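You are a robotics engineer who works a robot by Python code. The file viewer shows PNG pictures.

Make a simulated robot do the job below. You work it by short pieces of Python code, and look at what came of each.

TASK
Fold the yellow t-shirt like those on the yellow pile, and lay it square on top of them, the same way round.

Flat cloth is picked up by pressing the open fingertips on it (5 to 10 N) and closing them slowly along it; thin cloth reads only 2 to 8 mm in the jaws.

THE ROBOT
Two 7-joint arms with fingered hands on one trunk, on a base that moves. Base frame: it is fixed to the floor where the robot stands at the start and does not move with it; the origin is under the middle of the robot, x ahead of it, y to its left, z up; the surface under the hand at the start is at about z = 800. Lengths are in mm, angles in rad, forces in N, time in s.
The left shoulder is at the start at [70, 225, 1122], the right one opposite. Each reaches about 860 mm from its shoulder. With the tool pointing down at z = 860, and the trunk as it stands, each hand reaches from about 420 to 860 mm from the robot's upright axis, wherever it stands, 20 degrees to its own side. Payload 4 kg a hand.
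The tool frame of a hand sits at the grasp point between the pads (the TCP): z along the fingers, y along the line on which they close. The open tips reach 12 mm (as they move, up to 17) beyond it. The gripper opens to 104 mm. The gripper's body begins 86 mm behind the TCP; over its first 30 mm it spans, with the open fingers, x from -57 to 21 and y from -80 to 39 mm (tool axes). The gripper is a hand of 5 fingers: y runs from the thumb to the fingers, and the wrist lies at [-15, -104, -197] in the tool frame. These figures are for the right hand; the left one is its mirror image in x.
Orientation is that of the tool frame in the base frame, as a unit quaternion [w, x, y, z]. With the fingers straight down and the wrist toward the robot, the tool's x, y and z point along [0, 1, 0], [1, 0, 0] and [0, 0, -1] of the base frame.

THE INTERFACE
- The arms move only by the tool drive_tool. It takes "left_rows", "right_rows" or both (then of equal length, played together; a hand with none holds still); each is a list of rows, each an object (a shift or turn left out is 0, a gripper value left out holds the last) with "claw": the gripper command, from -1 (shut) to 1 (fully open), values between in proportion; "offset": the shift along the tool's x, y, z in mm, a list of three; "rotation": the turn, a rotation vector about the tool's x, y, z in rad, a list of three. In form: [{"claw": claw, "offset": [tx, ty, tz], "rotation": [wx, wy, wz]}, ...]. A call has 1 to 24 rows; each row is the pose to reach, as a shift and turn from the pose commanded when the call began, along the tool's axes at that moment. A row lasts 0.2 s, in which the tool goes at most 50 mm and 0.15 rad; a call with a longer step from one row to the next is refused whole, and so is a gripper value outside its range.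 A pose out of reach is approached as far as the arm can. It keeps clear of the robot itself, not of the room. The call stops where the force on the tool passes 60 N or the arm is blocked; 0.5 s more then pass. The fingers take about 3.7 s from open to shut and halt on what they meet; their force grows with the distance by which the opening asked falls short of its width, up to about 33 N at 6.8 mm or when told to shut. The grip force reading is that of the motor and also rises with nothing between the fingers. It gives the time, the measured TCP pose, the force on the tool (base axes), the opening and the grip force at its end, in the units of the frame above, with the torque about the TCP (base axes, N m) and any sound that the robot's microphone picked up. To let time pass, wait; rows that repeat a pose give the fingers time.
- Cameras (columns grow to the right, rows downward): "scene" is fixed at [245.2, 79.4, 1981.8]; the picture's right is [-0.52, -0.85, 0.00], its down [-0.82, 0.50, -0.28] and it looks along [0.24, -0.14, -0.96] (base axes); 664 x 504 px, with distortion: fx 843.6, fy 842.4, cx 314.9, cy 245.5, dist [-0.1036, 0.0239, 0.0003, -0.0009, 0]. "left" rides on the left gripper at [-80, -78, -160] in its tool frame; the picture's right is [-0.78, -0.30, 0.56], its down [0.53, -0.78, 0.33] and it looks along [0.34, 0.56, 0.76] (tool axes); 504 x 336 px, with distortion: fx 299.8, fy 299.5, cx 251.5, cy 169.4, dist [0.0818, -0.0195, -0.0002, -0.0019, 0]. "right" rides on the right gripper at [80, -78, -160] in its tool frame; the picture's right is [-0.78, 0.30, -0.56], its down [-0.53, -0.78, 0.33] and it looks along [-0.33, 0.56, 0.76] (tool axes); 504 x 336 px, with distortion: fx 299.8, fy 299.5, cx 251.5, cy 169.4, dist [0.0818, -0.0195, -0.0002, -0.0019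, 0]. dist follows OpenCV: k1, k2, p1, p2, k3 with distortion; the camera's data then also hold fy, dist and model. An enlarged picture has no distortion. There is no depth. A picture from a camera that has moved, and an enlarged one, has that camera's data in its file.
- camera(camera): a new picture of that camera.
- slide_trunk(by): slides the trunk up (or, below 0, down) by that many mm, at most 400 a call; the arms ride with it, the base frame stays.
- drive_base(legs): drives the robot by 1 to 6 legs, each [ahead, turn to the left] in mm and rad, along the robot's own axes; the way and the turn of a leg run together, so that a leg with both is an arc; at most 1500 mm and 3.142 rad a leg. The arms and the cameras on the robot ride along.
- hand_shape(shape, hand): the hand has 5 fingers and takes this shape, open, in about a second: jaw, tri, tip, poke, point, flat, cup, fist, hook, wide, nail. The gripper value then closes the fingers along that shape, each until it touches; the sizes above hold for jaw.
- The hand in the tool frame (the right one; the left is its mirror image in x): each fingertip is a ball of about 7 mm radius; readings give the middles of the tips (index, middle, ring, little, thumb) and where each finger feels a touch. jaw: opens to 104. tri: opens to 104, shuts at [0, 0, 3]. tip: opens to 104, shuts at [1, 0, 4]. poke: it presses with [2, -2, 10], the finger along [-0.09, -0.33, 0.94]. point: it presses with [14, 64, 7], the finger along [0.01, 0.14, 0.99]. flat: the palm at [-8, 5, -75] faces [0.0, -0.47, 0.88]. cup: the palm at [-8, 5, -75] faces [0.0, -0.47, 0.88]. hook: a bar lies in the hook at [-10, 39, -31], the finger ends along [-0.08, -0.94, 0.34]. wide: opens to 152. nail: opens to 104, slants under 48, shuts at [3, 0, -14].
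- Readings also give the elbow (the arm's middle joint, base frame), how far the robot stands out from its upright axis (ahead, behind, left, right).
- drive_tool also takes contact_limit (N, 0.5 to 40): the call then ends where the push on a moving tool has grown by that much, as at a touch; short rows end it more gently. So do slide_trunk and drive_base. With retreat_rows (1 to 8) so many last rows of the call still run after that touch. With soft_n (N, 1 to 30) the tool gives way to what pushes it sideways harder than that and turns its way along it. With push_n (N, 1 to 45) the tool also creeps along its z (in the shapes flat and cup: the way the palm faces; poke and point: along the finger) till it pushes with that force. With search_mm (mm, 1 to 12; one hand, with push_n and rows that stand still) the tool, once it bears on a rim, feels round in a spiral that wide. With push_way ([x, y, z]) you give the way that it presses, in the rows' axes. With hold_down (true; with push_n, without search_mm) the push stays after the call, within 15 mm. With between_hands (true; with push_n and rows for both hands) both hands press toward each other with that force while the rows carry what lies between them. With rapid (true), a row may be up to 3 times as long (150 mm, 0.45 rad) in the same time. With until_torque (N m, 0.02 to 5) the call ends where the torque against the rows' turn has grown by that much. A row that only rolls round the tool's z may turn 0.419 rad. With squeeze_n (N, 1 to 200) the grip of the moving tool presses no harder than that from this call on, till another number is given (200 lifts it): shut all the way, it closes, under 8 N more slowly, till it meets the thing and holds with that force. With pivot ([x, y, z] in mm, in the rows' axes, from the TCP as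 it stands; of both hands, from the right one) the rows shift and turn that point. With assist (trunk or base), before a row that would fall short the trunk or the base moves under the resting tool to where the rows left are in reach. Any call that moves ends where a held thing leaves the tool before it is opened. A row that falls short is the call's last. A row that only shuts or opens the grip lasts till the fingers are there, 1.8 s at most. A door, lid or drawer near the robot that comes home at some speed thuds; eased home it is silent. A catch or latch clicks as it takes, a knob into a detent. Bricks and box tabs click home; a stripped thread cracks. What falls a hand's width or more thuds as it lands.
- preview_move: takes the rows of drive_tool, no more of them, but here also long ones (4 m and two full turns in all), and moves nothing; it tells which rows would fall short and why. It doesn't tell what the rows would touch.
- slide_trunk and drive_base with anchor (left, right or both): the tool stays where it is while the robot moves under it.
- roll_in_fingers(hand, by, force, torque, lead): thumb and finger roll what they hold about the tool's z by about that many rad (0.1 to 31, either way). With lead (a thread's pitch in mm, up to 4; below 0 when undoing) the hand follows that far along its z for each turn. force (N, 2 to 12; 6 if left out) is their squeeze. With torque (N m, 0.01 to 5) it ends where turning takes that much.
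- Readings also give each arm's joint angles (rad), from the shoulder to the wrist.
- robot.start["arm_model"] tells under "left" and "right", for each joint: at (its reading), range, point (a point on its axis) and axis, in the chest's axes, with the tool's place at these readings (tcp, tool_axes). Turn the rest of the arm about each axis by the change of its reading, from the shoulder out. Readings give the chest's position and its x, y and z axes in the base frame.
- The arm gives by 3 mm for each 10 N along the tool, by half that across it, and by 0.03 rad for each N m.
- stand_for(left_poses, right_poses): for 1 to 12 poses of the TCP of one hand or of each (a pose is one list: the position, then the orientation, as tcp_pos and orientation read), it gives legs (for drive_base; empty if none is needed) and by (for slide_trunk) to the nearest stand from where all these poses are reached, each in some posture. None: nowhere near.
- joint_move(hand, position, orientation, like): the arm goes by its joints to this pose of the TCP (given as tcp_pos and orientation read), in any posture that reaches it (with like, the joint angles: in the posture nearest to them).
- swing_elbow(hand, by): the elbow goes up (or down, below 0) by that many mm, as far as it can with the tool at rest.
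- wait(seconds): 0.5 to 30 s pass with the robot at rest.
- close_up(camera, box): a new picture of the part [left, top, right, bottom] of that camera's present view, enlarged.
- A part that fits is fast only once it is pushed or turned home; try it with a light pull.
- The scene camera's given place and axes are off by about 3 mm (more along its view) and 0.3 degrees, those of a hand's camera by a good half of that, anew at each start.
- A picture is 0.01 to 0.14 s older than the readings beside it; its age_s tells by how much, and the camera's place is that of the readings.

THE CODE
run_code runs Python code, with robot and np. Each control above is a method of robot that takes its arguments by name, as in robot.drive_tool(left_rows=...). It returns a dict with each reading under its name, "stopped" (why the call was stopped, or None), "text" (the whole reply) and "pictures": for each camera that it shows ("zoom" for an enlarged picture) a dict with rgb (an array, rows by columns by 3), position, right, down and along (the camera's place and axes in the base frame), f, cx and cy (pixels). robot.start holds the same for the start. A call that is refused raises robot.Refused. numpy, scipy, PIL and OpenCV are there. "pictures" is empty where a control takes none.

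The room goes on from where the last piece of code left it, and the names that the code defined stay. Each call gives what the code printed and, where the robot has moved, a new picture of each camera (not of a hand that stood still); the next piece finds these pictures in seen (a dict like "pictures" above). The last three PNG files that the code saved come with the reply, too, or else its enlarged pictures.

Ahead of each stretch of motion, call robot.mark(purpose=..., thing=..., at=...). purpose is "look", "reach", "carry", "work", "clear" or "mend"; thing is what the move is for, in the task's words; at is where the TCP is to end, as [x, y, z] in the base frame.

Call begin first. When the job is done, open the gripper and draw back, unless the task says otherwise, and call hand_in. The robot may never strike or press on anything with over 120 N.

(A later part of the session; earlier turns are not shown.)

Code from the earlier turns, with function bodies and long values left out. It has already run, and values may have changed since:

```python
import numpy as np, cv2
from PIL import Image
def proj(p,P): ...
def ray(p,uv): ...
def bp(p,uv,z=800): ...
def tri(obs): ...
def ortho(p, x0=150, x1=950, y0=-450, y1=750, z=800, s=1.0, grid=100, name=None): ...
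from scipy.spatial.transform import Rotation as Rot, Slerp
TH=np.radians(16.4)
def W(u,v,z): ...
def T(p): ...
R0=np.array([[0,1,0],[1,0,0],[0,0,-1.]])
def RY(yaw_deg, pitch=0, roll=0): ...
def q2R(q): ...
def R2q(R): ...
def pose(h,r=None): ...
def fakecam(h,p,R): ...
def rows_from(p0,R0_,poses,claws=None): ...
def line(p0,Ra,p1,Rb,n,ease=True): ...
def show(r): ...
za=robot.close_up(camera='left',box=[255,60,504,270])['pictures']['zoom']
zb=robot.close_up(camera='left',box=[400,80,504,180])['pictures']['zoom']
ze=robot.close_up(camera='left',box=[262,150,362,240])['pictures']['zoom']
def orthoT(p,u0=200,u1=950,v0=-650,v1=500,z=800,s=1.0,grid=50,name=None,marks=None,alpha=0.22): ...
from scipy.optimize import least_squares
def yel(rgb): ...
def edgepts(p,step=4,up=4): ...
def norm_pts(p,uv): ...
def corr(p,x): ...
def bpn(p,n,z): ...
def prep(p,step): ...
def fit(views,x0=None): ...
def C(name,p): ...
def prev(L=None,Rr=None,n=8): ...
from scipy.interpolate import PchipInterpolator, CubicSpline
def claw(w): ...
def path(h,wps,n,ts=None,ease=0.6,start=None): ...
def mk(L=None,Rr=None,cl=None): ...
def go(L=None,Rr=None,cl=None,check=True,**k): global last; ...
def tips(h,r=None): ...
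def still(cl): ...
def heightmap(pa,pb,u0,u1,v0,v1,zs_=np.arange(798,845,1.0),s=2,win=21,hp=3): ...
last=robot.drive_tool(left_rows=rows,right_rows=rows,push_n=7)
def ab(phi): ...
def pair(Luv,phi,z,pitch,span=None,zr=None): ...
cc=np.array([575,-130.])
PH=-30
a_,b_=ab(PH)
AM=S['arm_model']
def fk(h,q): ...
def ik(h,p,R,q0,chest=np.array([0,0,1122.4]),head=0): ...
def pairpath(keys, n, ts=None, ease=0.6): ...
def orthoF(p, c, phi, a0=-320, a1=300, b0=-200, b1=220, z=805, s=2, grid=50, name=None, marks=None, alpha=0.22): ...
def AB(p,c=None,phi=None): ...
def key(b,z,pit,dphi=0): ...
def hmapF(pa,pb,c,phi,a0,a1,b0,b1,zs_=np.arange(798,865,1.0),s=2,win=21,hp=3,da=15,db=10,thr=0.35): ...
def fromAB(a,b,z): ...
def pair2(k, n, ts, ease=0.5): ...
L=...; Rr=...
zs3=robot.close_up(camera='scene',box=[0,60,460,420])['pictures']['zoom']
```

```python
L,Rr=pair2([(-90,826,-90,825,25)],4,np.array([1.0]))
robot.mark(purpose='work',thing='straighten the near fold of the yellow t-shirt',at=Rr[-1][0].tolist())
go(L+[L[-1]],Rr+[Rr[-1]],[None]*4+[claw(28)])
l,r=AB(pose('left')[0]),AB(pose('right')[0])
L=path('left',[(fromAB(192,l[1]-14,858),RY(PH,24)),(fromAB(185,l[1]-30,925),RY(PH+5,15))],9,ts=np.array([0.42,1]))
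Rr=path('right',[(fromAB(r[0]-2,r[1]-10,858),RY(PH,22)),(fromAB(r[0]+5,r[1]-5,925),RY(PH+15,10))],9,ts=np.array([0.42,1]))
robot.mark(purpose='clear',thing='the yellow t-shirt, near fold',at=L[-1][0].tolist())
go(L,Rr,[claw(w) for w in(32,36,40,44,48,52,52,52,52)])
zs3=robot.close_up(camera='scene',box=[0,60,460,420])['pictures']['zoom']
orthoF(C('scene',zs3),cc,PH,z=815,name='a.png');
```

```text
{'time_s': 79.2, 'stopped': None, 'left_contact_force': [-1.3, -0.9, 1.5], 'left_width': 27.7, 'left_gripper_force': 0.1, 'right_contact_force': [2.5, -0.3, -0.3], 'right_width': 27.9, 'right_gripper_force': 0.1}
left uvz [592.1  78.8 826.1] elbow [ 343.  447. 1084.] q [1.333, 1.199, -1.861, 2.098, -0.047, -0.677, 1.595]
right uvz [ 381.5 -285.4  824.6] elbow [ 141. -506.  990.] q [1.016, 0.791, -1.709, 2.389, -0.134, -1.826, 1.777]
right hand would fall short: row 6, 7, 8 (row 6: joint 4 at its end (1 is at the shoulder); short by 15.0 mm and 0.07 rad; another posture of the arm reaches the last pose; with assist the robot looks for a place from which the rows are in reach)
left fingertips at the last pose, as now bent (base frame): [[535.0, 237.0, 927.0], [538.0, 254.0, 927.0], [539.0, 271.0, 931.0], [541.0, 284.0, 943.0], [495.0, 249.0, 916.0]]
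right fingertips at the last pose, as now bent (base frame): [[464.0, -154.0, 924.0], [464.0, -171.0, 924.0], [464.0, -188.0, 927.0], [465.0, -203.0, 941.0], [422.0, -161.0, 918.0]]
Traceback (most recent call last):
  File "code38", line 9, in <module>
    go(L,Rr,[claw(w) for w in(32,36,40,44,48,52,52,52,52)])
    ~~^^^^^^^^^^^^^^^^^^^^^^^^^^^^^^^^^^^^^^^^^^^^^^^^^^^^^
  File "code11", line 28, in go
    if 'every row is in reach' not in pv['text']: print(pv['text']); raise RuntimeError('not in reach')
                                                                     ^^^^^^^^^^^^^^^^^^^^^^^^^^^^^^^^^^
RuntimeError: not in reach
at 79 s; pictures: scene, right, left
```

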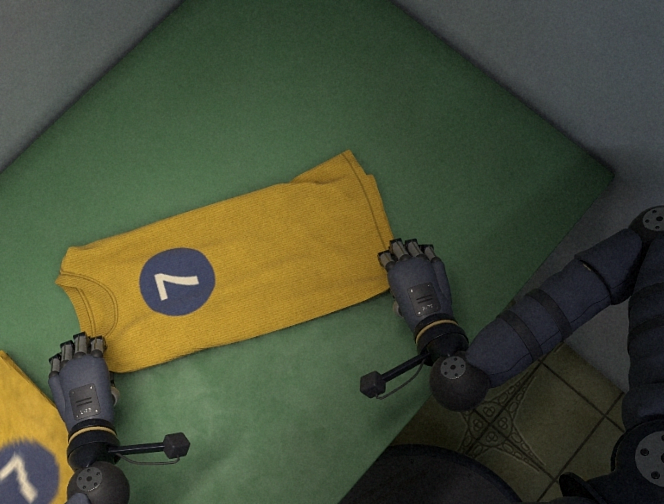

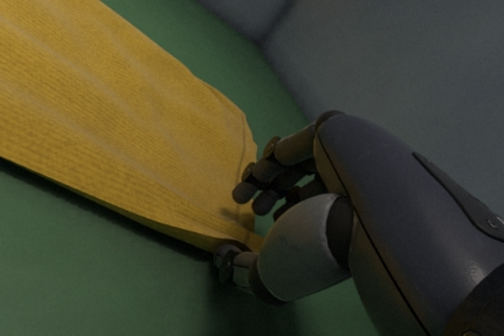

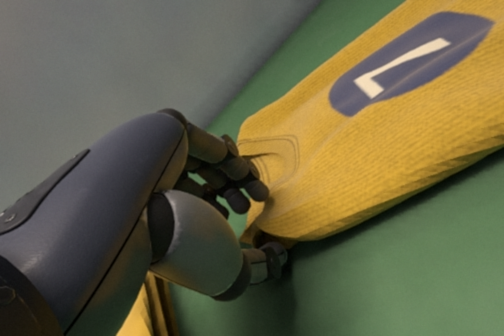

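```python
def RH(yaw,pitch,toe,roll,h):
    # pair frame: yaw, then pitch about the line between the hands, then toe-in and outward roll of each hand
    s=-1 if h=='left' else 1
    return (Rot.from_euler('z',TH+np.radians(yaw))*Rot.from_euler('y',-np.radians(pitch))*Rot.from_euler('z',np.radians(s*toe))*Rot.from_euler('x',np.radians(s*roll))).as_matrix()@R0
def duo(c,z,yaw,pitch,half=73,toe=16,roll=4):
    y=np.radians(yaw); lft=np.array([-np.sin(y),np.cos(y)])
    return (W(*(np.array(c)+lft*half),z),RH(yaw,pitch,toe,roll,'left')),(W(*(np.array(c)-lft*half),z),RH(yaw,pitch,toe,roll,'right'))
c3=cc+a_*-20+b_*-3
keys=[duo(c3,860,60,0),duo(c3,814,60,0),duo(c3,1080,60,5),duo((620,60),1120,30,15),duo((760,270),1095,1.7,30),duo((620,267),960,1.7,32),duo((492,262),858,1.7,35)]
d=keys[0]; print('camera gap',np.linalg.norm(fakecam('left',*d[0])['position']-fakecam('right',*d[1])['position']))
for hd in (0,15,22,30,38):
    print('turn',hd)
    for i,h in enumerate(('left','right')):
        q=np.array(last[h+'_joint angles']); p0,Ra=pose(h); out=[]
        for k in keys:
            for p,R in line(p0,Ra,*k[i],5,False): q,e,el=ik(h,p,R,q,head=np.radians(hd))
            p0,Ra=k[i]; out.append('e%.0f j4 %.2f j6 %.2f j7 %.1f'%(e,q[3],q[5],q[6]))
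        print('  ',h,' | '.join(out))
print(robot.stand_for(left_poses=[list(map(float,k[0][0]))+R2q(k[0][1]) for k in keys],right_poses=[list(map(float,k[1][0]))+R2q(k[1][1]) for k in keys])['text'])
```

```text
camera gap 55.96416264232607
turn 0
   left e0 j4 1.69 j6 -2.01 j7 2.5 | e0 j4 1.65 j6 -1.94 j7 2.5 | e0 j4 1.58 j6 -2.01 j7 2.4 | e0 j4 2.09 j6 -1.66 j7 1.5 | e0 j4 1.48 j6 -0.63 j7 0.2 | e0 j4 2.06 j6 -0.50 j7 0.6 | e0 j4 2.30 j6 -0.29 j7 0.5
   right e0 j4 0.49 j6 -1.36 j7 -1.2 | e0 j4 0.35 j6 -1.33 j7 -1.3 | e0 j4 0.36 j6 -1.61 j7 -1.1 | e0 j4 0.90 j6 -0.96 j7 -0.2 | e88 j4 0.79 j6 -0.67 j7 1.0 | e17 j4 1.15 j6 -1.02 j7 1.2 | e0 j4 1.48 j6 -1.34 j7 1.4
turn 15
   left e0 j4 1.43 j6 -2.01 j7 2.2 | e0 j4 1.39 j6 -1.93 j7 2.3 | e0 j4 1.31 j6 -2.01 j7 2.2 | e0 j4 1.87 j6 -1.58 j7 1.5 | e0 j4 1.27 j6 -0.60 j7 0.1 | e0 j4 1.93 j6 -0.44 j7 0.9 | e0 j4 2.23 j6 -0.51 j7 1.9
   right e0 j4 1.07 j6 -1.21 j7 -1.0 | e0 j4 1.02 j6 -1.16 j7 -1.1 | e0 j4 1.01 j6 -1.48 j7 -0.8 | e0 j4 1.29 j6 -0.95 j7 0.1 | e8 j4 0.45 j6 -0.76 j7 0.8 | e0 j4 1.36 j6 -1.16 j7 1.5 | e0 j4 1.68 j6 -1.52 j7 1.8
turn 22
   left e0 j4 1.30 j6 -1.99 j7 2.1 | e0 j4 1.25 j6 -1.91 j7 2.1 | e0 j4 1.18 j6 -2.01 j7 2.1 | e0 j4 1.76 j6 -1.56 j7 1.4 | e0 j4 1.12 j6 -0.64 j7 0.0 | e0 j4 1.84 j6 -0.49 j7 0.7 | e0 j4 2.17 j6 -0.46 j7 1.6
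   right e0 j4 1.23 j6 -1.19 j7 -0.9 | e0 j4 1.18 j6 -1.13 j7 -1.0 | e0 j4 1.18 j6 -1.49 j7 -0.8 | e0 j4 1.44 j6 -1.03 j7 0.2 | e0 j4 0.70 j6 -0.88 j7 0.9 | e0 j4 1.49 j6 -1.26 j7 1.5 | e0 j4 1.77 j6 -1.61 j7 1.8
turn 30
   left e15 j4 1.24 j6 -1.86 j7 2.1 | e15 j4 1.20 j6 -1.83 j7 2.1 | e25 j4 1.19 j6 -1.84 j7 2.0 | e0 j4 1.63 j6 -1.40 j7 1.4 | e0 j4 0.91 j6 -0.61 j7 -0.1 | e0 j4 1.71 j6 -0.49 j7 0.6 | e0 j4 2.08 j6 -0.44 j7 1.1
   right e0 j4 1.38 j6 -1.20 j7 -0.9 | e0 j4 1.34 j6 -1.13 j7 -0.9 | e0 j4 1.32 j6 -1.55 j7 -0.7 | e0 j4 1.58 j6 -1.18 j7 0.2 | e0 j4 0.99 j6 -1.07 j7 0.9 | e0 j4 1.64 j6 -1.41 j7 1.4 | e0 j4 1.88 j6 -1.71 j7 1.6
turn 38
   left e54 j4 1.34 j6 -1.78 j7 2.1 | e53 j4 1.30 j6 -1.76 j7 2.0 | e61 j4 1.29 j6 -1.69 j7 2.0 | e0 j4 1.49 j6 -1.32 j7 1.3 | e0 j4 0.59 j6 -0.66 j7 -0.4 | e0 j4 1.57 j6 -0.50 j7 0.5 | e0 j4 1.98 j6 -0.45 j7 0.8
   right e0 j4 1.50 j6 0.73 j7 1.5 | e0 j4 1.45 j6 0.68 j7 1.4 | e0 j4 1.44 j6 1.09 j7 1.7 | e0 j4 1.71 j6 0.35 j7 2.8 | e176 j4 1.31 j6 0.01 j7 3.0 | e77 j4 1.98 j6 -1.11 j7 1.8 | e135 j4 2.30 j6 -1.26 j7 2.1
legs: None
by: None
at 79 s; pictures: scene
```

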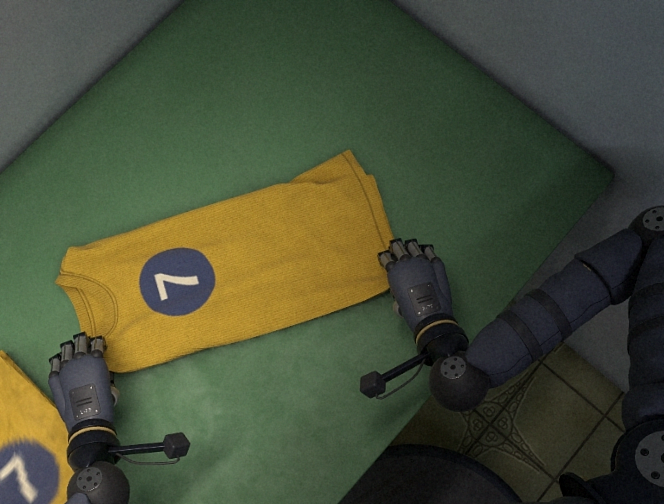

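```python
def ikm(h,p,R,q0,chest,head):
    # keeps away from the joint ends
    Rc=Rot.from_euler('z',head).as_matrix(); pp=Rc.T@(p-chest); RR=Rc.T@R; rg=np.array(AM[h]['range']); q0=np.clip(q0,rg[:,0]+1e-3,rg[:,1]-1e-3)
    def res(q):
        a,B,_=fk(h,q); return np.r_[a-pp,300*Rot.from_matrix(B@RR.T).as_rotvec(),1.5*(q-q0),12*np.maximum(0,0.3-(q-rg[:,0])),12*np.maximum(0,0.3-(rg[:,1]-q))]
    s=least_squares(res,q0,bounds=(rg[:,0],rg[:,1])); return s.x,np.linalg.norm(s.fun[:6]),Rc@fk(h,s.x)[2][3]+chest
for hd,dz,toe in ((22,0,20),(22,130,20),(25,130,20),(22,200,20)):
    keys=[duo(c3,860,60,0,toe=toe),duo(c3,814,60,0,toe=toe),duo(c3,1080,55,10,toe=toe),duo((620,60),1120,30,18,toe=toe),duo((760,270),1095,1.7,32,toe=toe),duo((620,267),960,1.7,32,toe=toe),duo((492,262),858,1.7,32,toe=toe)]
    print('turn',hd,'trunk',dz)
    for i,h in enumerate(('left','right')):
        q=np.array(last[h+'_joint angles']); p0,Ra=pose(h); out=[]
        for k in keys:
            for p,R in line(p0,Ra,*k[i],5,False): q,e,el=ikm(h,p,R,q,np.array([0,0,1122.4+dz]),np.radians(hd))
            p0,Ra=k[i]; out.append('e%.0f m%.2f j4 %.2f j6 %.2f'%(e,np.min(np.minimum(q-np.array(AM[h]['range'])[:,0],np.array(AM[h]['range'])[:,1]-q)),q[3],q[5]))
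        print('  ',h,' | '.join(out))
for toe,roll,half in((16,4,73),(20,4,73),(20,0,73),(24,4,73),(20,8,73),(28,4,73)):
    d=duo((590,-130),950,-10,0,half,toe,roll)
    up=[[(pose(h)[0]+W(30,0,90),RY(PH,5))] for h in('left','right')]
    pv=prev(up[0]+[d[0]],up[1]+[d[1]],n=5)
    print(toe,roll,half,round(np.linalg.norm(fakecam('left',*d[0])['position']-fakecam('right',*d[1])['position'])),pv['text'].split('left fingertips')[0][:400])
```

```text
turn 22 trunk 0
   left e0 m0.12 j4 1.34 j6 -1.75 | e0 m0.12 j4 1.30 j6 -1.75 | e0 m0.08 j4 1.28 j6 -1.75 | e0 m0.66 j4 1.80 j6 -1.34 | e0 m0.90 j4 1.12 j6 -0.51 | e0 m0.70 j4 1.81 j6 -0.41 | e0 m0.36 j4 2.15 j6 -0.40
   right e0 m0.75 j4 1.19 j6 -1.25 | e0 m0.81 j4 1.14 j6 -1.19 | e0 m0.59 j4 1.26 j6 -1.42 | e0 m1.00 j4 1.46 j6 -1.01 | e0 m0.26 j4 0.75 j6 -0.86 | e0 m0.45 j4 1.50 j6 -1.23 | e0 m0.41 j4 1.79 j6 -1.55
turn 22 trunk 130
   left e0 m0.11 j4 1.15 j6 -1.74 | e0 m0.09 j4 1.04 j6 -1.65 | e0 m0.07 j4 1.38 j6 -1.77 | e0 m0.59 j4 1.92 j6 -1.30 | e0 m0.22 j4 1.16 j6 0.04 | e0 m0.83 j4 1.68 j6 -0.27 | e0 m0.64 j4 1.87 j6 -0.42
   right e0 m0.46 j4 0.98 j6 0.87 | e0 m0.50 j4 0.84 j6 0.87 | e0 m0.46 j4 1.36 j6 0.92 | e0 m0.09 j4 1.57 j6 0.13 | e0 m0.25 j4 0.81 j6 -0.68 | e0 m0.35 j4 1.36 j6 -1.09 | e0 m0.30 j4 1.52 j6 -1.41
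turn 25 trunk 130
   left e0 m0.05 j4 1.09 j6 -1.72 | e0 m0.03 j4 0.97 j6 -1.62 | e0 m0.01 j4 1.33 j6 -1.77 | e0 m0.64 j4 1.87 j6 -1.30 | e0 m0.23 j4 1.09 j6 0.07 | e0 m0.80 j4 1.63 j6 -0.26 | e0 m0.67 j4 1.84 j6 -0.38
   right e0 m0.48 j4 1.05 j6 0.84 | e0 m0.52 j4 0.92 j6 0.84 | e0 m0.49 j4 1.41 j6 0.92 | e0 m0.02 j4 1.63 j6 0.10 | e0 m0.29 j4 0.91 j6 -0.65 | e0 m0.33 j4 1.42 j6 -1.08 | e0 m0.30 j4 1.56 j6 -1.44
turn 22 trunk 200
   left e0 m0.07 j4 0.96 j6 -1.60 | e0 m0.02 j4 0.77 j6 -1.46 | e0 m0.06 j4 1.36 j6 -1.78 | e0 m0.54 j4 1.91 j6 -1.29 | e0 m0.48 j4 1.10 j6 0.01 | e0 m0.98 j4 1.53 j6 -0.21 | e0 m0.86 j4 1.66 j6 -0.15
   right e0 m0.43 j4 0.75 j6 0.88 | e0 m0.43 j4 0.47 j6 0.96 | e0 m0.37 j4 1.34 j6 0.81 | e0 m0.07 j4 1.57 j6 0.00 | e0 m0.23 j4 0.72 j6 -0.64 | e0 m0.35 j4 1.21 j6 -1.04 | e0 m0.30 j4 1.30 j6 -1.29
16 4 73 56 every row is in reach

20 4 73 69 every row is in reach

20 0 73 48 every row is in reach

24 4 73 83 every row is in reach

20 8 73 91 every row is in reach

28 4 73 97 every row is in reach
at 79 s; pictures: scene
```

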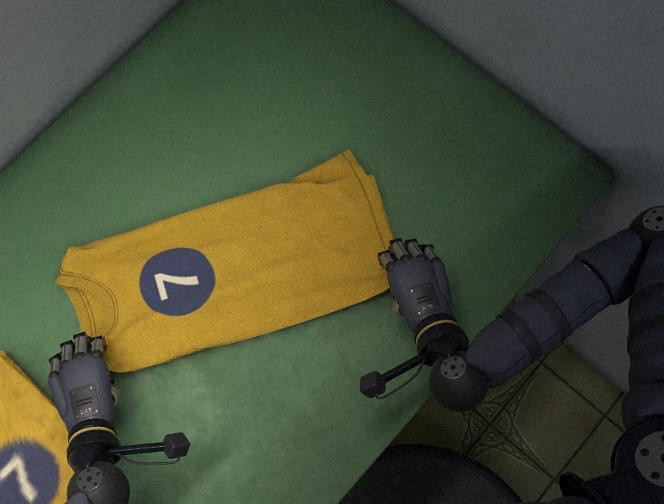

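```python
def margins(keys,hd,dz,q0s):
    res=[]
    for i,h in enumerate(('left','right')):
        q=np.array(q0s[i]); out=[]; rg=np.array(AM[h]['range'])
        for k in keys:
            for _ in range(3): q,e,el=ikm(h,*k[i],q,np.array([0,0,1122.4+dz]),np.radians(hd))
            mm=np.minimum(q-rg[:,0],rg[:,1]-q); out.append('e%.0f m%.2f(j%d) j4 %.2f'%(e,mm.min(),mm.argmin()+1,q[3]))
        res.append(h+' '+' | '.join(out))
    return res
qs=[[1.8,0.3,-2.1,1.6,1.5,-1.7,2.3],[1.4,0.6,-1.1,1.0,1.3,-1.2,-0.9]]
for hd in(0,8,14,20):
    for dz in(0,70):
        keys=[duo(c3,814,60,2,toe=16,roll=6),duo(c3,950,60,5,toe=16,roll=6),duo(c3,1085,55,10,toe=16,roll=6)]
        print(hd,dz,*margins(keys,hd,dz,qs),sep='  ')
qs=[[1.9,0.8,-1.9,1.4,1.2,-0.6,0.4],[1.6,0.2,-1.2,1.0,0.8,-0.9,0.9]]
for hd in(14,20,26,32):
    for dz in(0,70):
        keys=[duo((765,270),1095,1.7,35,toe=16,roll=6),duo((620,267),960,1.7,42,toe=16,roll=6),duo((503,262),860,1.7,50,toe=16,roll=6),duo((455,262),875,1.7,48,toe=16,roll=6)]
        print(hd,dz,*margins(keys,hd,dz,qs),sep='  ')
```

```text
0  0  left e0 m0.30(j7) j4 1.66 | e0 m0.30(j6) j4 1.71 | e0 m0.30(j6) j4 1.65  right e1 m0.19(j4) j4 0.23 | e0 m0.43(j2) j4 0.54 | e0 m0.39(j6) j4 0.62
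0  70  left e0 m0.30(j7) j4 1.56 | e0 m0.30(j6) j4 1.70 | e0 m0.30(j6) j4 1.72  right e14 m0.11(j4) j4 0.14 | e0 m0.44(j2) j4 0.51 | e0 m0.51(j6) j4 0.75
8  0  left e0 m0.30(j2) j4 1.53 | e0 m0.30(j6) j4 1.58 | e0 m0.30(j6) j4 1.52  right e0 m0.63(j6) j4 0.75 | e0 m0.49(j6) j4 0.89 | e0 m0.43(j6) j4 0.92
8  70  left e0 m0.30(j2) j4 1.42 | e0 m0.30(j2) j4 1.56 | e0 m0.30(j6) j4 1.59  right e0 m0.51(j4) j4 0.54 | e0 m0.57(j6) j4 0.87 | e0 m0.50(j6) j4 1.02
14  0  left e0 m0.23(j2) j4 1.42 | e0 m0.20(j2) j4 1.47 | e0 m0.21(j2) j4 1.42  right e0 m0.67(j6) j4 0.95 | e0 m0.52(j6) j4 1.06 | e0 m0.45(j6) j4 1.09
14  70  left e0 m0.23(j2) j4 1.31 | e0 m0.20(j2) j4 1.46 | e0 m0.21(j2) j4 1.49  right e0 m0.73(j6) j4 0.80 | e0 m0.60(j6) j4 1.05 | e0 m0.54(j6) j4 1.17
20  0  left e0 m0.12(j2) j4 1.31 | e0 m0.09(j2) j4 1.37 | e0 m0.11(j2) j4 1.31  right e0 m0.71(j6) j4 1.11 | e0 m0.55(j6) j4 1.21 | e0 m0.47(j6) j4 1.22
20  70  left e0 m0.13(j2) j4 1.20 | e0 m0.09(j2) j4 1.35 | e0 m0.10(j2) j4 1.39  right e0 m0.78(j6) j4 0.98 | e0 m0.64(j6) j4 1.19 | e0 m0.57(j6) j4 1.30
14  0  left e0 m0.79(j3) j4 1.30 | e0 m0.55(j4) j4 1.96 | e0 m0.37(j4) j4 2.14 | e0 m0.22(j4) j4 2.29  right e6 m0.00(j2) j4 0.47 | e0 m0.28(j2) j4 1.40 | e0 m0.29(j2) j4 1.62 | e0 m0.29(j2) j4 1.76
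14  70  left e0 m0.69(j3) j4 1.34 | e0 m0.63(j4) j4 1.88 | e0 m0.55(j4) j4 1.97 | e0 m0.39(j4) j4 2.12  right e2 m0.00(j2) j4 0.49 | e0 m0.27(j2) j4 1.32 | e0 m0.30(j2) j4 1.45 | e0 m0.30(j2) j4 1.61
20  0  left e0 m0.87(j3) j4 1.19 | e0 m0.62(j4) j4 1.89 | e0 m0.41(j4) j4 2.10 | e0 m0.26(j4) j4 2.25  right e0 m0.20(j2) j4 0.71 | e0 m0.41(j2) j4 1.51 | e0 m0.34(j2) j4 1.70 | e0 m0.30(j6) j4 1.83
20  70  left e0 m0.76(j3) j4 1.22 | e0 m0.70(j4) j4 1.81 | e0 m0.59(j4) j4 1.93 | e0 m0.43(j4) j4 2.09  right e0 m0.22(j2) j4 0.76 | e0 m0.40(j2) j4 1.43 | e0 m0.34(j2) j4 1.53 | e0 m0.33(j2) j4 1.68
26  0  left e0 m0.97(j3) j4 1.05 | e0 m0.71(j4) j4 1.81 | e0 m0.47(j4) j4 2.04 | e0 m0.31(j4) j4 2.21  right e0 m0.39(j2) j4 0.93 | e0 m0.55(j2) j4 1.62 | e0 m0.35(j6) j4 1.78 | e0 m0.30(j6) j4 1.90
26  70  left e0 m0.90(j3) j4 1.08 | e0 m0.78(j4) j4 1.73 | e0 m0.64(j4) j4 1.87 | e0 m0.47(j4) j4 2.04  right e0 m0.41(j2) j4 0.97 | e0 m0.54(j2) j4 1.54 | e0 m0.44(j6) j4 1.61 | e0 m0.31(j6) j4 1.75
32  0  left e0 m0.83(j2) j4 0.87 | e0 m0.80(j4) j4 1.72 | e0 m0.53(j4) j4 1.98 | e0 m0.36(j4) j4 2.15  right e0 m0.58(j2) j4 1.10 | e0 m0.58(j6) j4 1.72 | e0 m0.30(j6) j4 1.85 | e0 m0.30(j6) j4 1.97
32  70  left e0 m0.85(j2) j4 0.91 | e0 m0.88(j4) j4 1.64 | e0 m0.70(j4) j4 1.81 | e0 m0.52(j4) j4 1.99  right e0 m0.59(j2) j4 1.14 | e0 m0.64(j6) j4 1.65 | e0 m0.37(j6) j4 1.69 | e0 m0.30(j6) j4 1.81
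at 79 s; pictures: none, as the robot has not moved
```

```python
TOE,ROLL=16,6
def rotb(pR,deg): M=Rot.from_euler('z',np.radians(deg)).as_matrix(); return (M@pR[0],M@pR[1])
hov=duo(c3,885,60,2,half=74,toe=TOE,roll=ROLL); pre=[rotb(x,-10) for x in hov]
l,r=AB(pose('left')[0]),AB(pose('right')[0])
L=path('left',[(fromAB(191,l[1]-8,862),RY(PH,22)),(fromAB(110,-115,915),RY(PH+22,12)),pre[0]],24,ts=np.array([0.2,0.52,1]),ease=0.4)
Rr=path('right',[(fromAB(r[0]-2,r[1]-3,862),RY(PH,19)),(fromAB(-210,-10,915),RY(PH+35,8)),pre[1]],24,ts=np.array([0.2,0.52,1]),ease=0.4)
print('min camera gap',min(np.linalg.norm(fakecam('left',*a)['position']-fakecam('right',*b)['position']) for a,b in zip(L,Rr)))
robot.mark(purpose='reach',thing='the yellow t-shirt, middle of its length',at=hov[0][0].tolist())
go(L,Rr,[claw(w) for w in(28,32,36,41,46,51,56,62)]+[claw(62)]*16)
```

```text
min camera gap 69.13068796455268
{'time_s': 84.5, 'stopped': None, 'left_contact_force': [-2.1, -0.6, 2.3], 'left_width': 61.0, 'left_gripper_force': 0.3, 'right_contact_force': [0.7, -0.4, -0.9], 'right_width': 60.8, 'right_gripper_force': 0.0}
left uvz [ 472.7 -194.3  884.2] elbow [ 436.   69. 1118.] q [1.56, -0.049, -1.712, 1.548, 1.065, -1.918, 2.457]
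right uvz [ 585.1 -288.2  884.8] elbow [ 261. -437. 1075.] q [1.393, 0.431, -1.346, 0.904, 1.984, -1.295, -1.04]
at 84 s; pictures: scene, right, left
```

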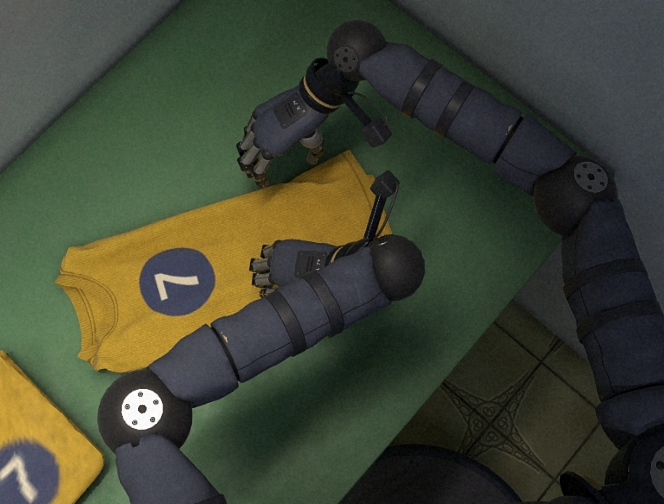

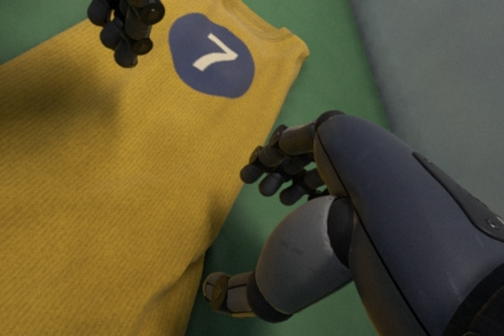

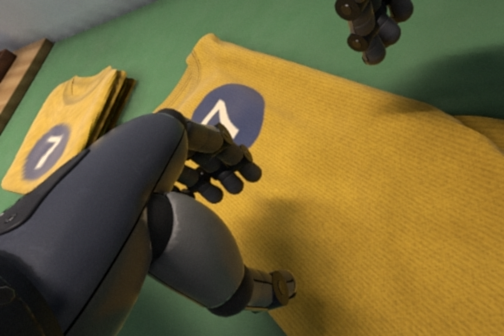

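```python
P12=dict(seen)
zp=robot.close_up(camera='left',box=[0,55,190,200])['pictures']['zoom']
zp2=robot.close_up(camera='left',box=[55,58,150,135])['pictures']['zoom']
Image.fromarray(np.hstack([zp['rgb'],zp2['rgb']])).resize((1512,504)).save('b.png')
zs3=robot.close_up(camera='scene',box=[0,100,440,420])['pictures']['zoom']
orthoF(C('scene',zs3),cc,PH,z=815,b0=-150,b1=150,name='a.png')
zrr=robot.close_up(camera='right',box=[0,0,330,220])['pictures']['zoom']
zsA=robot.close_up(camera='scene',box=[40,200,280,380])['pictures']['zoom']
hmapF(C('scene',zsA),C('right',zrr),cc,PH,-90,240,-115,105,da=20)
a=orthoF(C('right',P12['right']),cc,PH,a0=-220,a1=260,z=815,b0=-130,b1=130,s=1.5);b=orthoF(C('left',P12['left']),cc,PH,a0=-220,a1=260,z=815,b0=-130,b1=130,s=1.5)
Image.fromarray(np.hstack([a,b])).save('c.png')
```

```text
a      235  215  195  175  155  135  115   95   75   55   35   15   -5  -25  -45  -65  -85
  100   31    .    7    .   -2   -2   -2   -2   -2   -2   64    .    .   40   12    .    .
   90   45   23   -2    .   -2   -2   -1   -2   -2   -2   -2   -1    .   42   31    .    .
   80    .   22   24   14    2    2    4   -1   -1   -2   -2   -2   -2   -1   30    4    .
   70    .   18    .    .    3   50   56   63   -2   -2   -2   -2   -2   -2    0    3    .
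   60    .    .    .    .   -1   -1   -1   -1   -2   12    .   13   13   14   13    2    6
   50    8    .    .   -1   12    .   35   22    1    5   10   12   13   12   13    2   18
   40    9   10    .    .   -1    .    .   23    0    6   10   13    .   12   23   13    .
   30    .   50    .    .    .    .   22   22   30    .   13   16    0    .    .   14    .
   20    .    2    1    .    .    .   22   22   15    .    .   14    0   -1   18   40    .
   10    .    2    1    .    .    .   21   18   15   16   11   12    .   -1    .    .    .
    0    .    2    1    .   26    .   20   17   17   16   14   10   12    5    .    .   60
  -10    .    2    1    .   26   15   20   18   18   16   14   10   12   19    .    .    .
  -20    .    2    1    .    .    .   19   18   18   15   13   12    .    .    .    .   48
  -30    .    .    1    .    .   13   18   18   39    .    .   21    .    .    .   58    .
  -40    .    .    .    .    .    .    .   24    .    1   25   26    .    .    .    .    .
  -50    .    .    .    .    .    .    .   25   23   19   21   43    .    .    .    .   64
  -60    .    .    .    .    .    .    .    .   22   20    .    .    .    .    .    .    .
  -70    .    .    .    .    .    .    .    .    .   -2    .    .    .    .    .    .    .
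  -80    .    .    .    .    .    .    .    .    .   14   37   48    .    .   63    .    .
  -90    .    .    .    .    .    .    .    .    .   15    .   49   52    .    .    .    .
 -100    .    .    .    .    .    .    .    .    .    .    .    .    .    .    .    .    .
 -110    .    .    .    .    .    .    .    .    .    .    .    .    .    .    .    .    .
at 84 s; pictures: b.png, a.png, c.png
```

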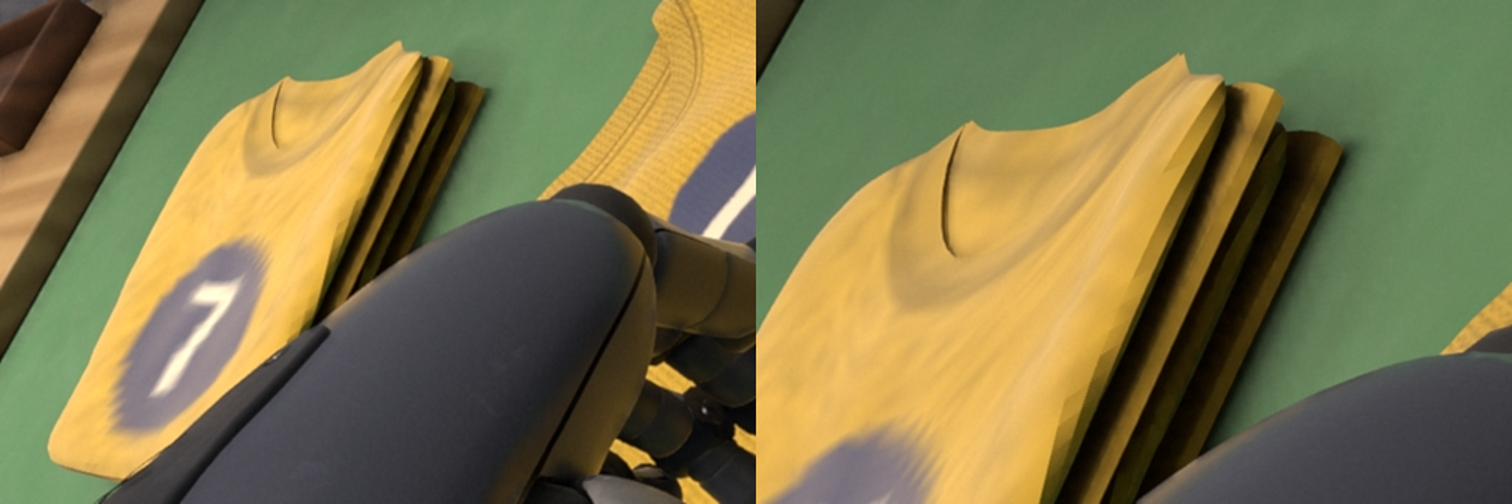

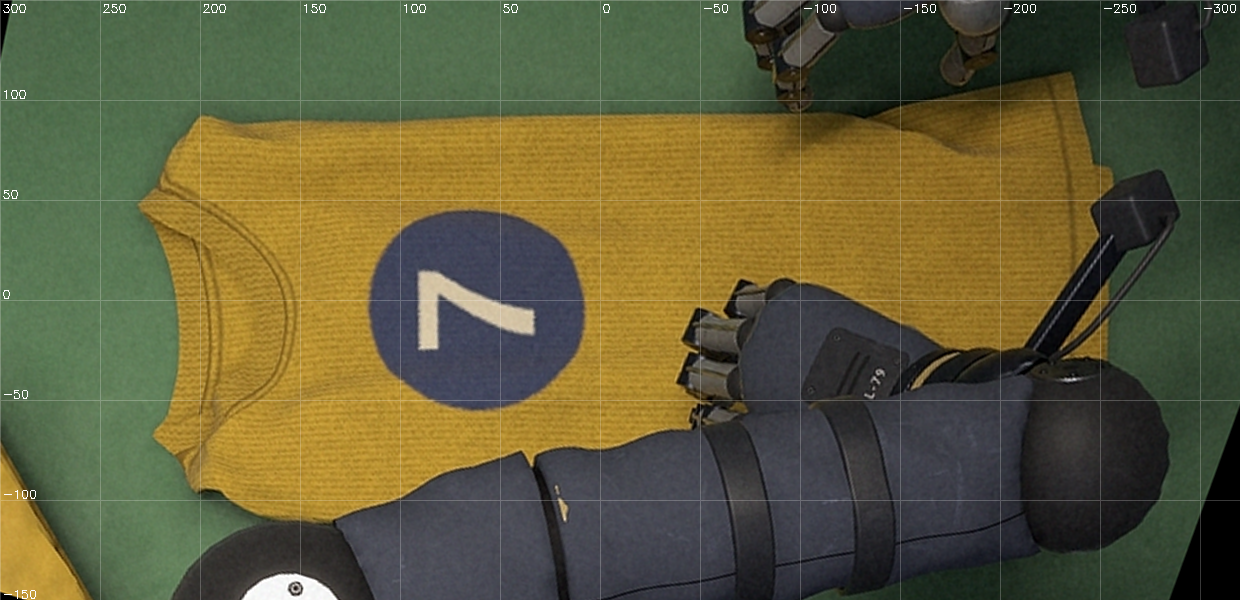

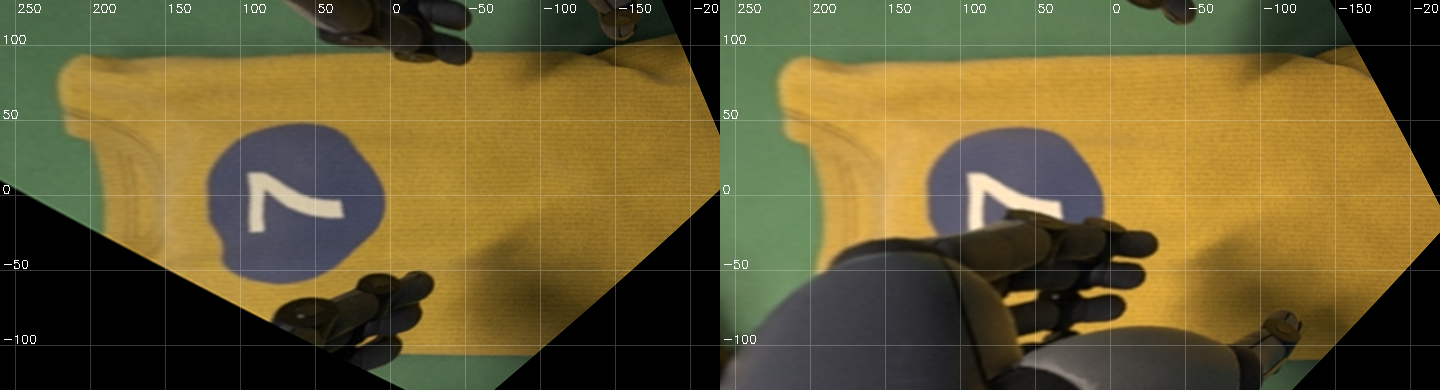

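```python
cz=lambda p:C('left',p)
for nm,o in dict(collarR=[(za,(413,53)),(zp2,(285.3,36))],collarL=[(za,(303,20)),(zp2,(144,81.3))],shoulderR=[(zb,(391,124)),(zp2,(312,52))],hemR=[(zb,(418,141)),(zp2,(351,65))],nearL=[(ze,(115,125)),(zp,(32,305))],seven=[(ze,(441,63)),(zp,(152.7,192))],sevenfoot=[(ze,(298,162)),(zp,(110,262))]).items():
    X,e=tri([(cz(p),uv) for p,uv in o]); print(nm,T(X).round(1),e)
robot.mark(purpose='reach',thing='the yellow t-shirt, middle of its length',at=hov[0][0].tolist())
last=robot.drive_base(legs=[[0,float(np.radians(10))]]); show(last); print(last['robot x, y, heading'],AB(pose('left')[0]),AB(pose('right')[0]))
```

```text
collarR [732.  217.3 825.1] [array([ 0.4, -0.2]), array([-0.4,  0.7])]
collarL [727.2 322.1 826.6] [array([-0.,  0.]), array([-0.1, -0. ])]
shoulderR [708.8 172.9 832.9] [array([-0. ,  0.2]), array([-0.1, -0.1])]
hemR [711.3 165.4 820.8] [array([-0.9,  0.8]), array([ 0.2, -0.9])]
nearL [489.2 350.7 831.6] [array([-3.2,  2.7]), array([ 1.8, -2.1])]
seven [585.5 245.7 833.4] [array([-9.8,  8.4]), array([ 3.3, -5.7])]
sevenfoot [526.8 269.1 828.6] [array([-0.5,  0.5]), array([ 0.2, -0.3])]
{'time_s': 86.2, 'stopped': None, 'left_contact_force': [-1.9, -1.1, 0.6], 'left_width': 61.0, 'left_gripper_force': 0.0, 'right_contact_force': [0.6, 0.4, 0.1], 'right_width': 60.8, 'right_gripper_force': 0.0}
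left uvz [ 498.9 -109.1  884.5] elbow [ 418.  144. 1119.] q [1.562, -0.047, -1.71, 1.552, 1.065, -1.918, 2.459]
right uvz [ 626.5 -182.5  885.1] elbow [ 333. -385. 1075.] q [1.395, 0.431, -1.344, 0.908, 1.981, -1.293, -1.04]
[-2.4, 1.1, 0.173] [-19.95031687 -76.35981798 884.5       ] [-19.73693891  70.8166899  885.1       ]
at 86 s; pictures: scene, right, left
```

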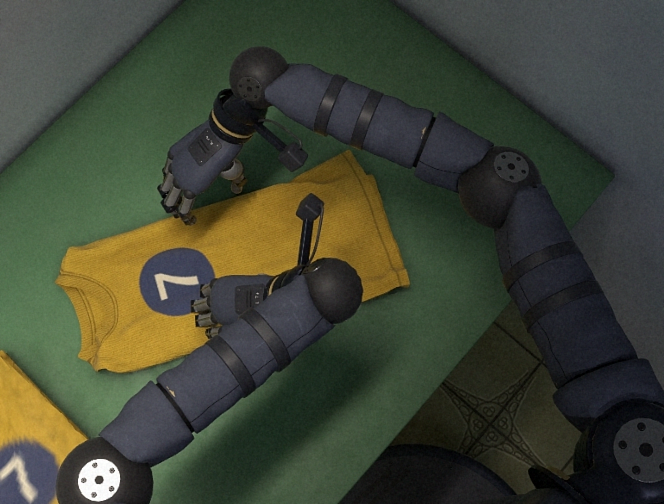

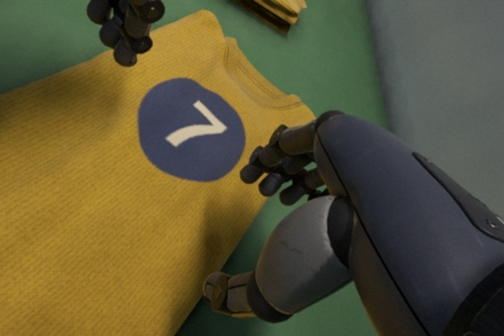

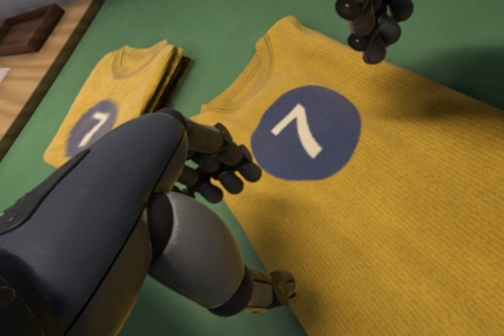

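```python
P13=dict(seen)
m=[t for h in('left','right') for t in tips(h)]
print(np.array([AB(W(*t)) for t in m]).round(1))
kw=dict(a0=-160,a1=260,z=815,b0=-130,b1=130,s=1.8,marks=m)
a=orthoF(C('right',P13['right']),cc,PH,**kw);b=orthoF(C('left',P13['left']),cc,PH,**kw);c=orthoF(C('right',P12['right']),cc,PH,**kw);d=orthoF(C('scene',zs3),cc,PH,**kw)
Image.fromarray(np.vstack([np.hstack([a,b]),np.hstack([c,d])])).save('c.png')
zs4=robot.close_up(camera='scene',box=[40,120,440,400])['pictures']['zoom']
orthoF(C('scene',zs4),cc,PH,z=812,b0=-150,b1=150,name='a.png',marks=m);
```

```text
[[  14.9  -59.6  882.4]
 [  19.8  -75.8  881.2]
 [  23.9  -93.6  883.4]
 [  30.3 -107.7  894.7]
 [ -57.1  -87.7  880.2]
 [  15.4   53.8  883.1]
 [  19.6   71.   881.7]
 [  24.1   87.   883.4]
 [  32.   101.9  894.8]
 [ -57.2   82.   881.1]]
at 86 s; pictures: c.png, a.png
```

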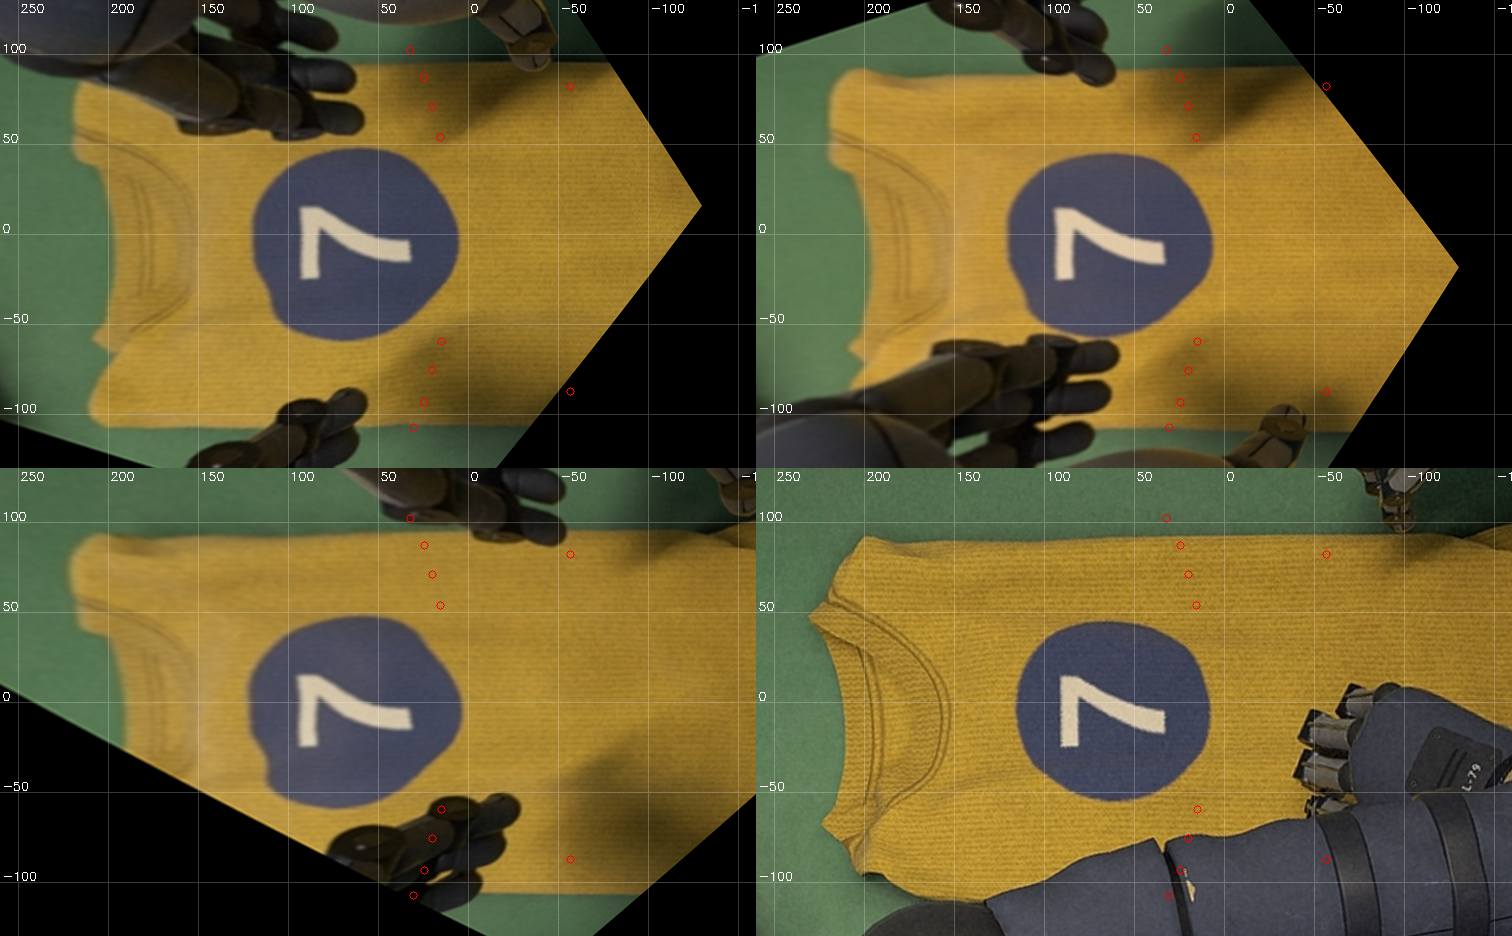

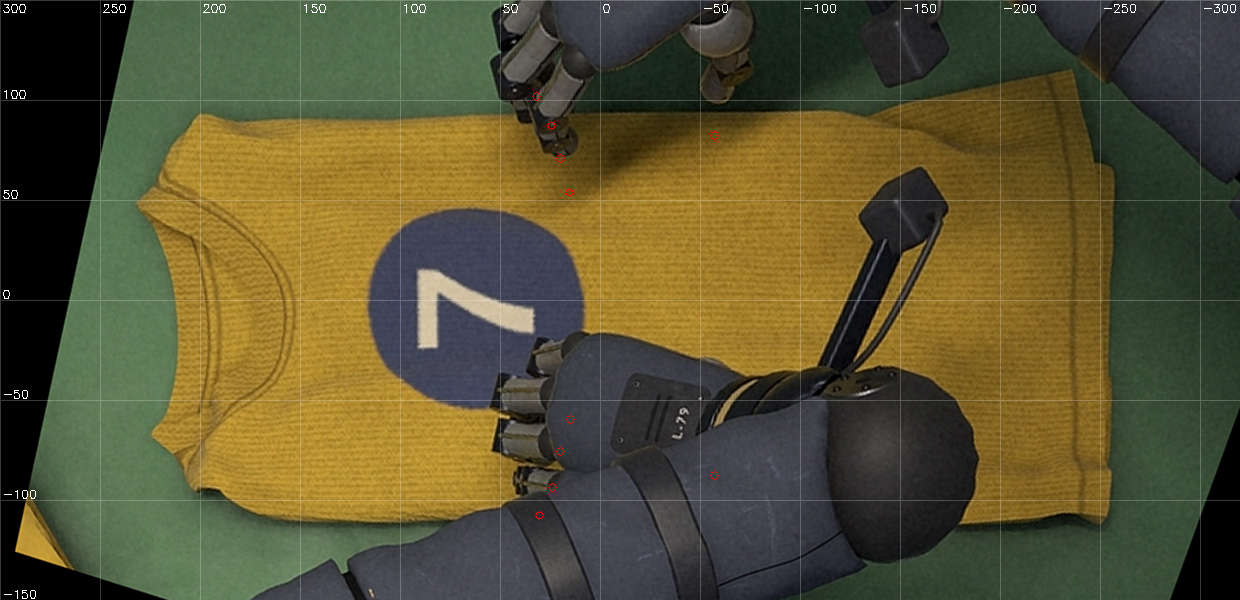

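```python
TOE,ROLL,HALF=9,10,72
c3=cc+a_*-20+b_*-7
g=duo(c3,821,60,2,half=HALF,toe=TOE,roll=ROLL); g1=duo(c3,845,60,2,half=HALF,toe=TOE,roll=ROLL)
L=path('left',[g1[0],g[0]],8); Rr=path('right',[g1[1],g[1]],8)
print('min camera gap',min(np.linalg.norm(fakecam('left',*a)['position']-fakecam('right',*b)['position']) for a,b in zip(L,Rr)))
robot.mark(purpose='reach',thing='the yellow t-shirt, middle of its length',at=g[0][0].tolist())
go(L,Rr)
cl=[claw(61)]*6+[claw(w) for w in(57,53,49,45,41,37,33,29,25,21,17,13)]+[-1,-1]
robot.mark(purpose='work',thing='pinch up the yellow t-shirt at the middle of its length',at=(g[0][0]-[0,0,6]).tolist())
last=robot.drive_tool(left_rows=still(cl),right_rows=still(cl),push_n=8); show(last); print(last['left_fingertips'],last['right_fingertips'])
a=robot.close_up(camera='left',box=[190,130,370,280])['pictures']['zoom']['rgb'];b=robot.close_up(camera='right',box=[140,130,320,280])['pictures']['zoom']['rgb']
Image.fromarray(np.hstack([a,b])).resize((1512,504)).save('b.png')
```

```text
min camera gap 66.4221550742749
{'time_s': 88.2, 'stopped': None, 'left_contact_force': [-0.5, -1.1, 1.6], 'left_width': 61.0, 'left_gripper_force': 0.0, 'right_contact_force': [0.8, -1.0, -0.4], 'right_width': 60.8, 'right_gripper_force': 0.1}
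left uvz [ 496.5 -107.   821.1] elbow [ 408.  145. 1051.] q [1.351, -0.049, -1.691, 1.51, 0.859, -1.948, 2.571]
right uvz [ 621.2 -179.8  821.3] elbow [ 328. -381. 1043.] q [1.288, 0.422, -1.353, 0.878, 1.965, -1.196, -0.979]
{'time_s': 95.7, 'stopped': None, 'left_contact_force': [0.0, 0.4, 7.0], 'left_width': 7.7, 'left_gripper_force': 33.4, 'right_contact_force': [0.5, 2.8, 9.6], 'right_width': 6.9, 'right_gripper_force': 33.0}
left uvz [ 498.4 -107.9  813.8] elbow [ 408.  142. 1047.] q [1.337, -0.056, -1.703, 1.487, 0.84, -1.932, 2.569]
right uvz [ 619.8 -175.6  814. ] elbow [ 326. -380. 1037.] q [1.267, 0.419, -1.344, 0.88, 1.957, -1.176, -0.991]
[[-7.4, 11.9, 3.7], [11.8, 11.1, 1.5], [26.8, 7.3, -0.3], [42.6, 8.8, -12.1], [0.2, -2.4, -0.2]] [[7.7, 10.7, 4.0], [-11.5, 10.8, 2.4], [-27.8, 8.6, 0.3], [-43.8, 8.9, -12.2], [3.4, -4.1, -0.8]]
at 96 s; pictures: scene, right, left, b.png
```

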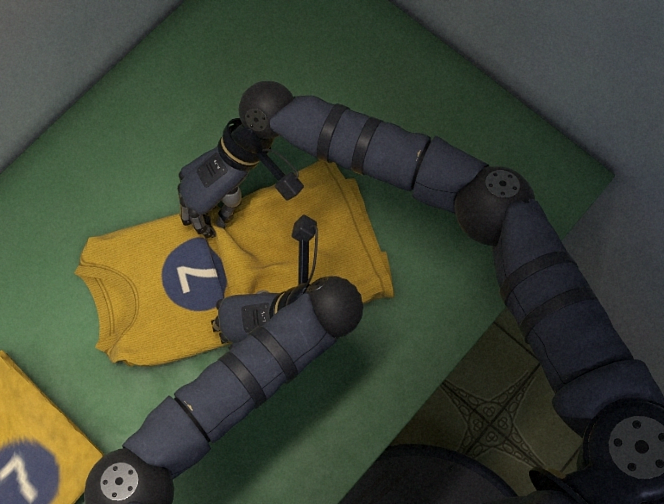

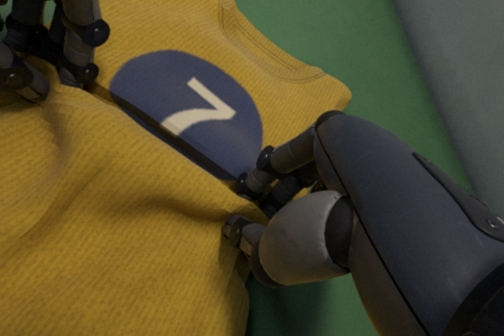

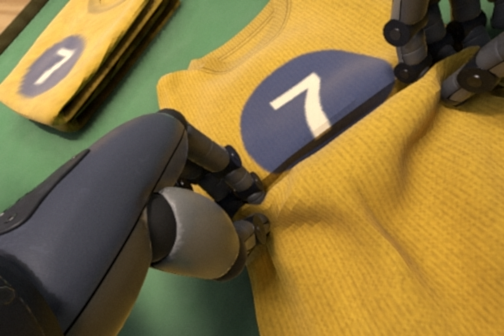

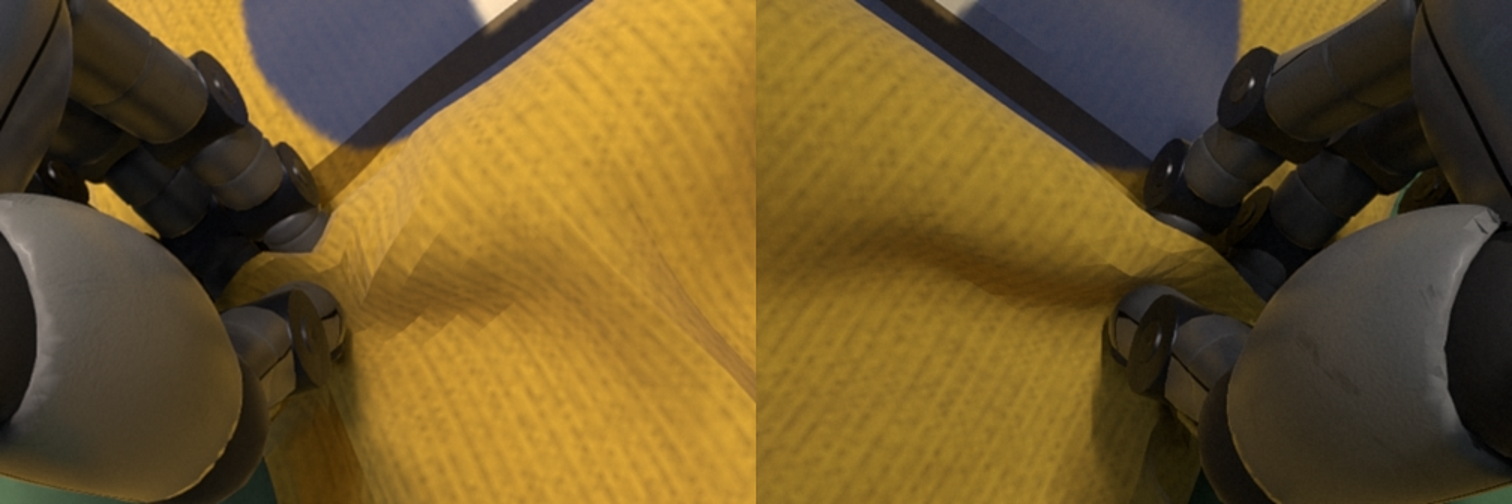

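```python
def duopath(keys,n,ts=None,ease=0.6,half=None,half0=None):
    # keys: u,v,z,yaw,pitch of the point between the hands
    pl,Rl=pose('left');pr,_=pose('right'); tl,tr=T(pl),T(pr); d=tl-tr; mid=(tl+tr)/2
    h0=np.linalg.norm(d[:2])/2; half=half or h0
    K=np.array([[*mid,np.degrees(np.arctan2(-d[0],d[1])),PIT[0],h0]]+[list(k)+[half] for k in keys],float)
    if ts is None: ts=np.cumsum(np.linalg.norm(np.diff(K[:,:3],axis=0),axis=1))
    ts=np.r_[0,ts]/ts[-1]; f=PchipInterpolator(ts,K); L=[];Rr=[]
    for i in range(1,n+1):
        t=i/n; t=min(1,(1-ease)*t+ease*(3*t*t-2*t**3)); k=f(t); l,r=duo(k[:2],k[2],k[3],k[4],half=k[5],toe=TOE,roll=ROLL); L.append(l);Rr.append(r)
    return L,Rr
PIT=[2]
mid=(T(pose('left')[0])+T(pose('right')[0]))/2; print(mid)
L,Rr=duopath([(mid[0],mid[1],950,60,5),(mid[0],mid[1],1100,59,12)],22,half=69.5)
robot.mark(purpose='work',thing='fold the yellow t-shirt in half by lifting its middle',at=L[-1][0].tolist())
go(L,Rr); PIT=[12]
```

```text
[ 559.11773576 -141.78060538  813.9       ]
{'time_s': 101.2, 'stopped': None, 'left_contact_force': [-0.4, -1.5, 1.4], 'left_width': 2.7, 'left_gripper_force': 33.2, 'right_contact_force': [0.1, -0.1, -1.3], 'right_width': 1.1, 'right_gripper_force': 32.9}
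left uvz [ 500.3 -105.7 1095.8] elbow [ 366.  124. 1289.] q [2.112, -0.129, -1.719, 1.426, 1.47, -2.018, 2.375]
right uvz [ 622.1 -178.7 1093.7] elbow [ 328. -399. 1156.] q [1.651, 0.476, -1.208, 0.929, 2.096, -1.436, -0.745]
at 101 s; pictures: scene, right, left
```

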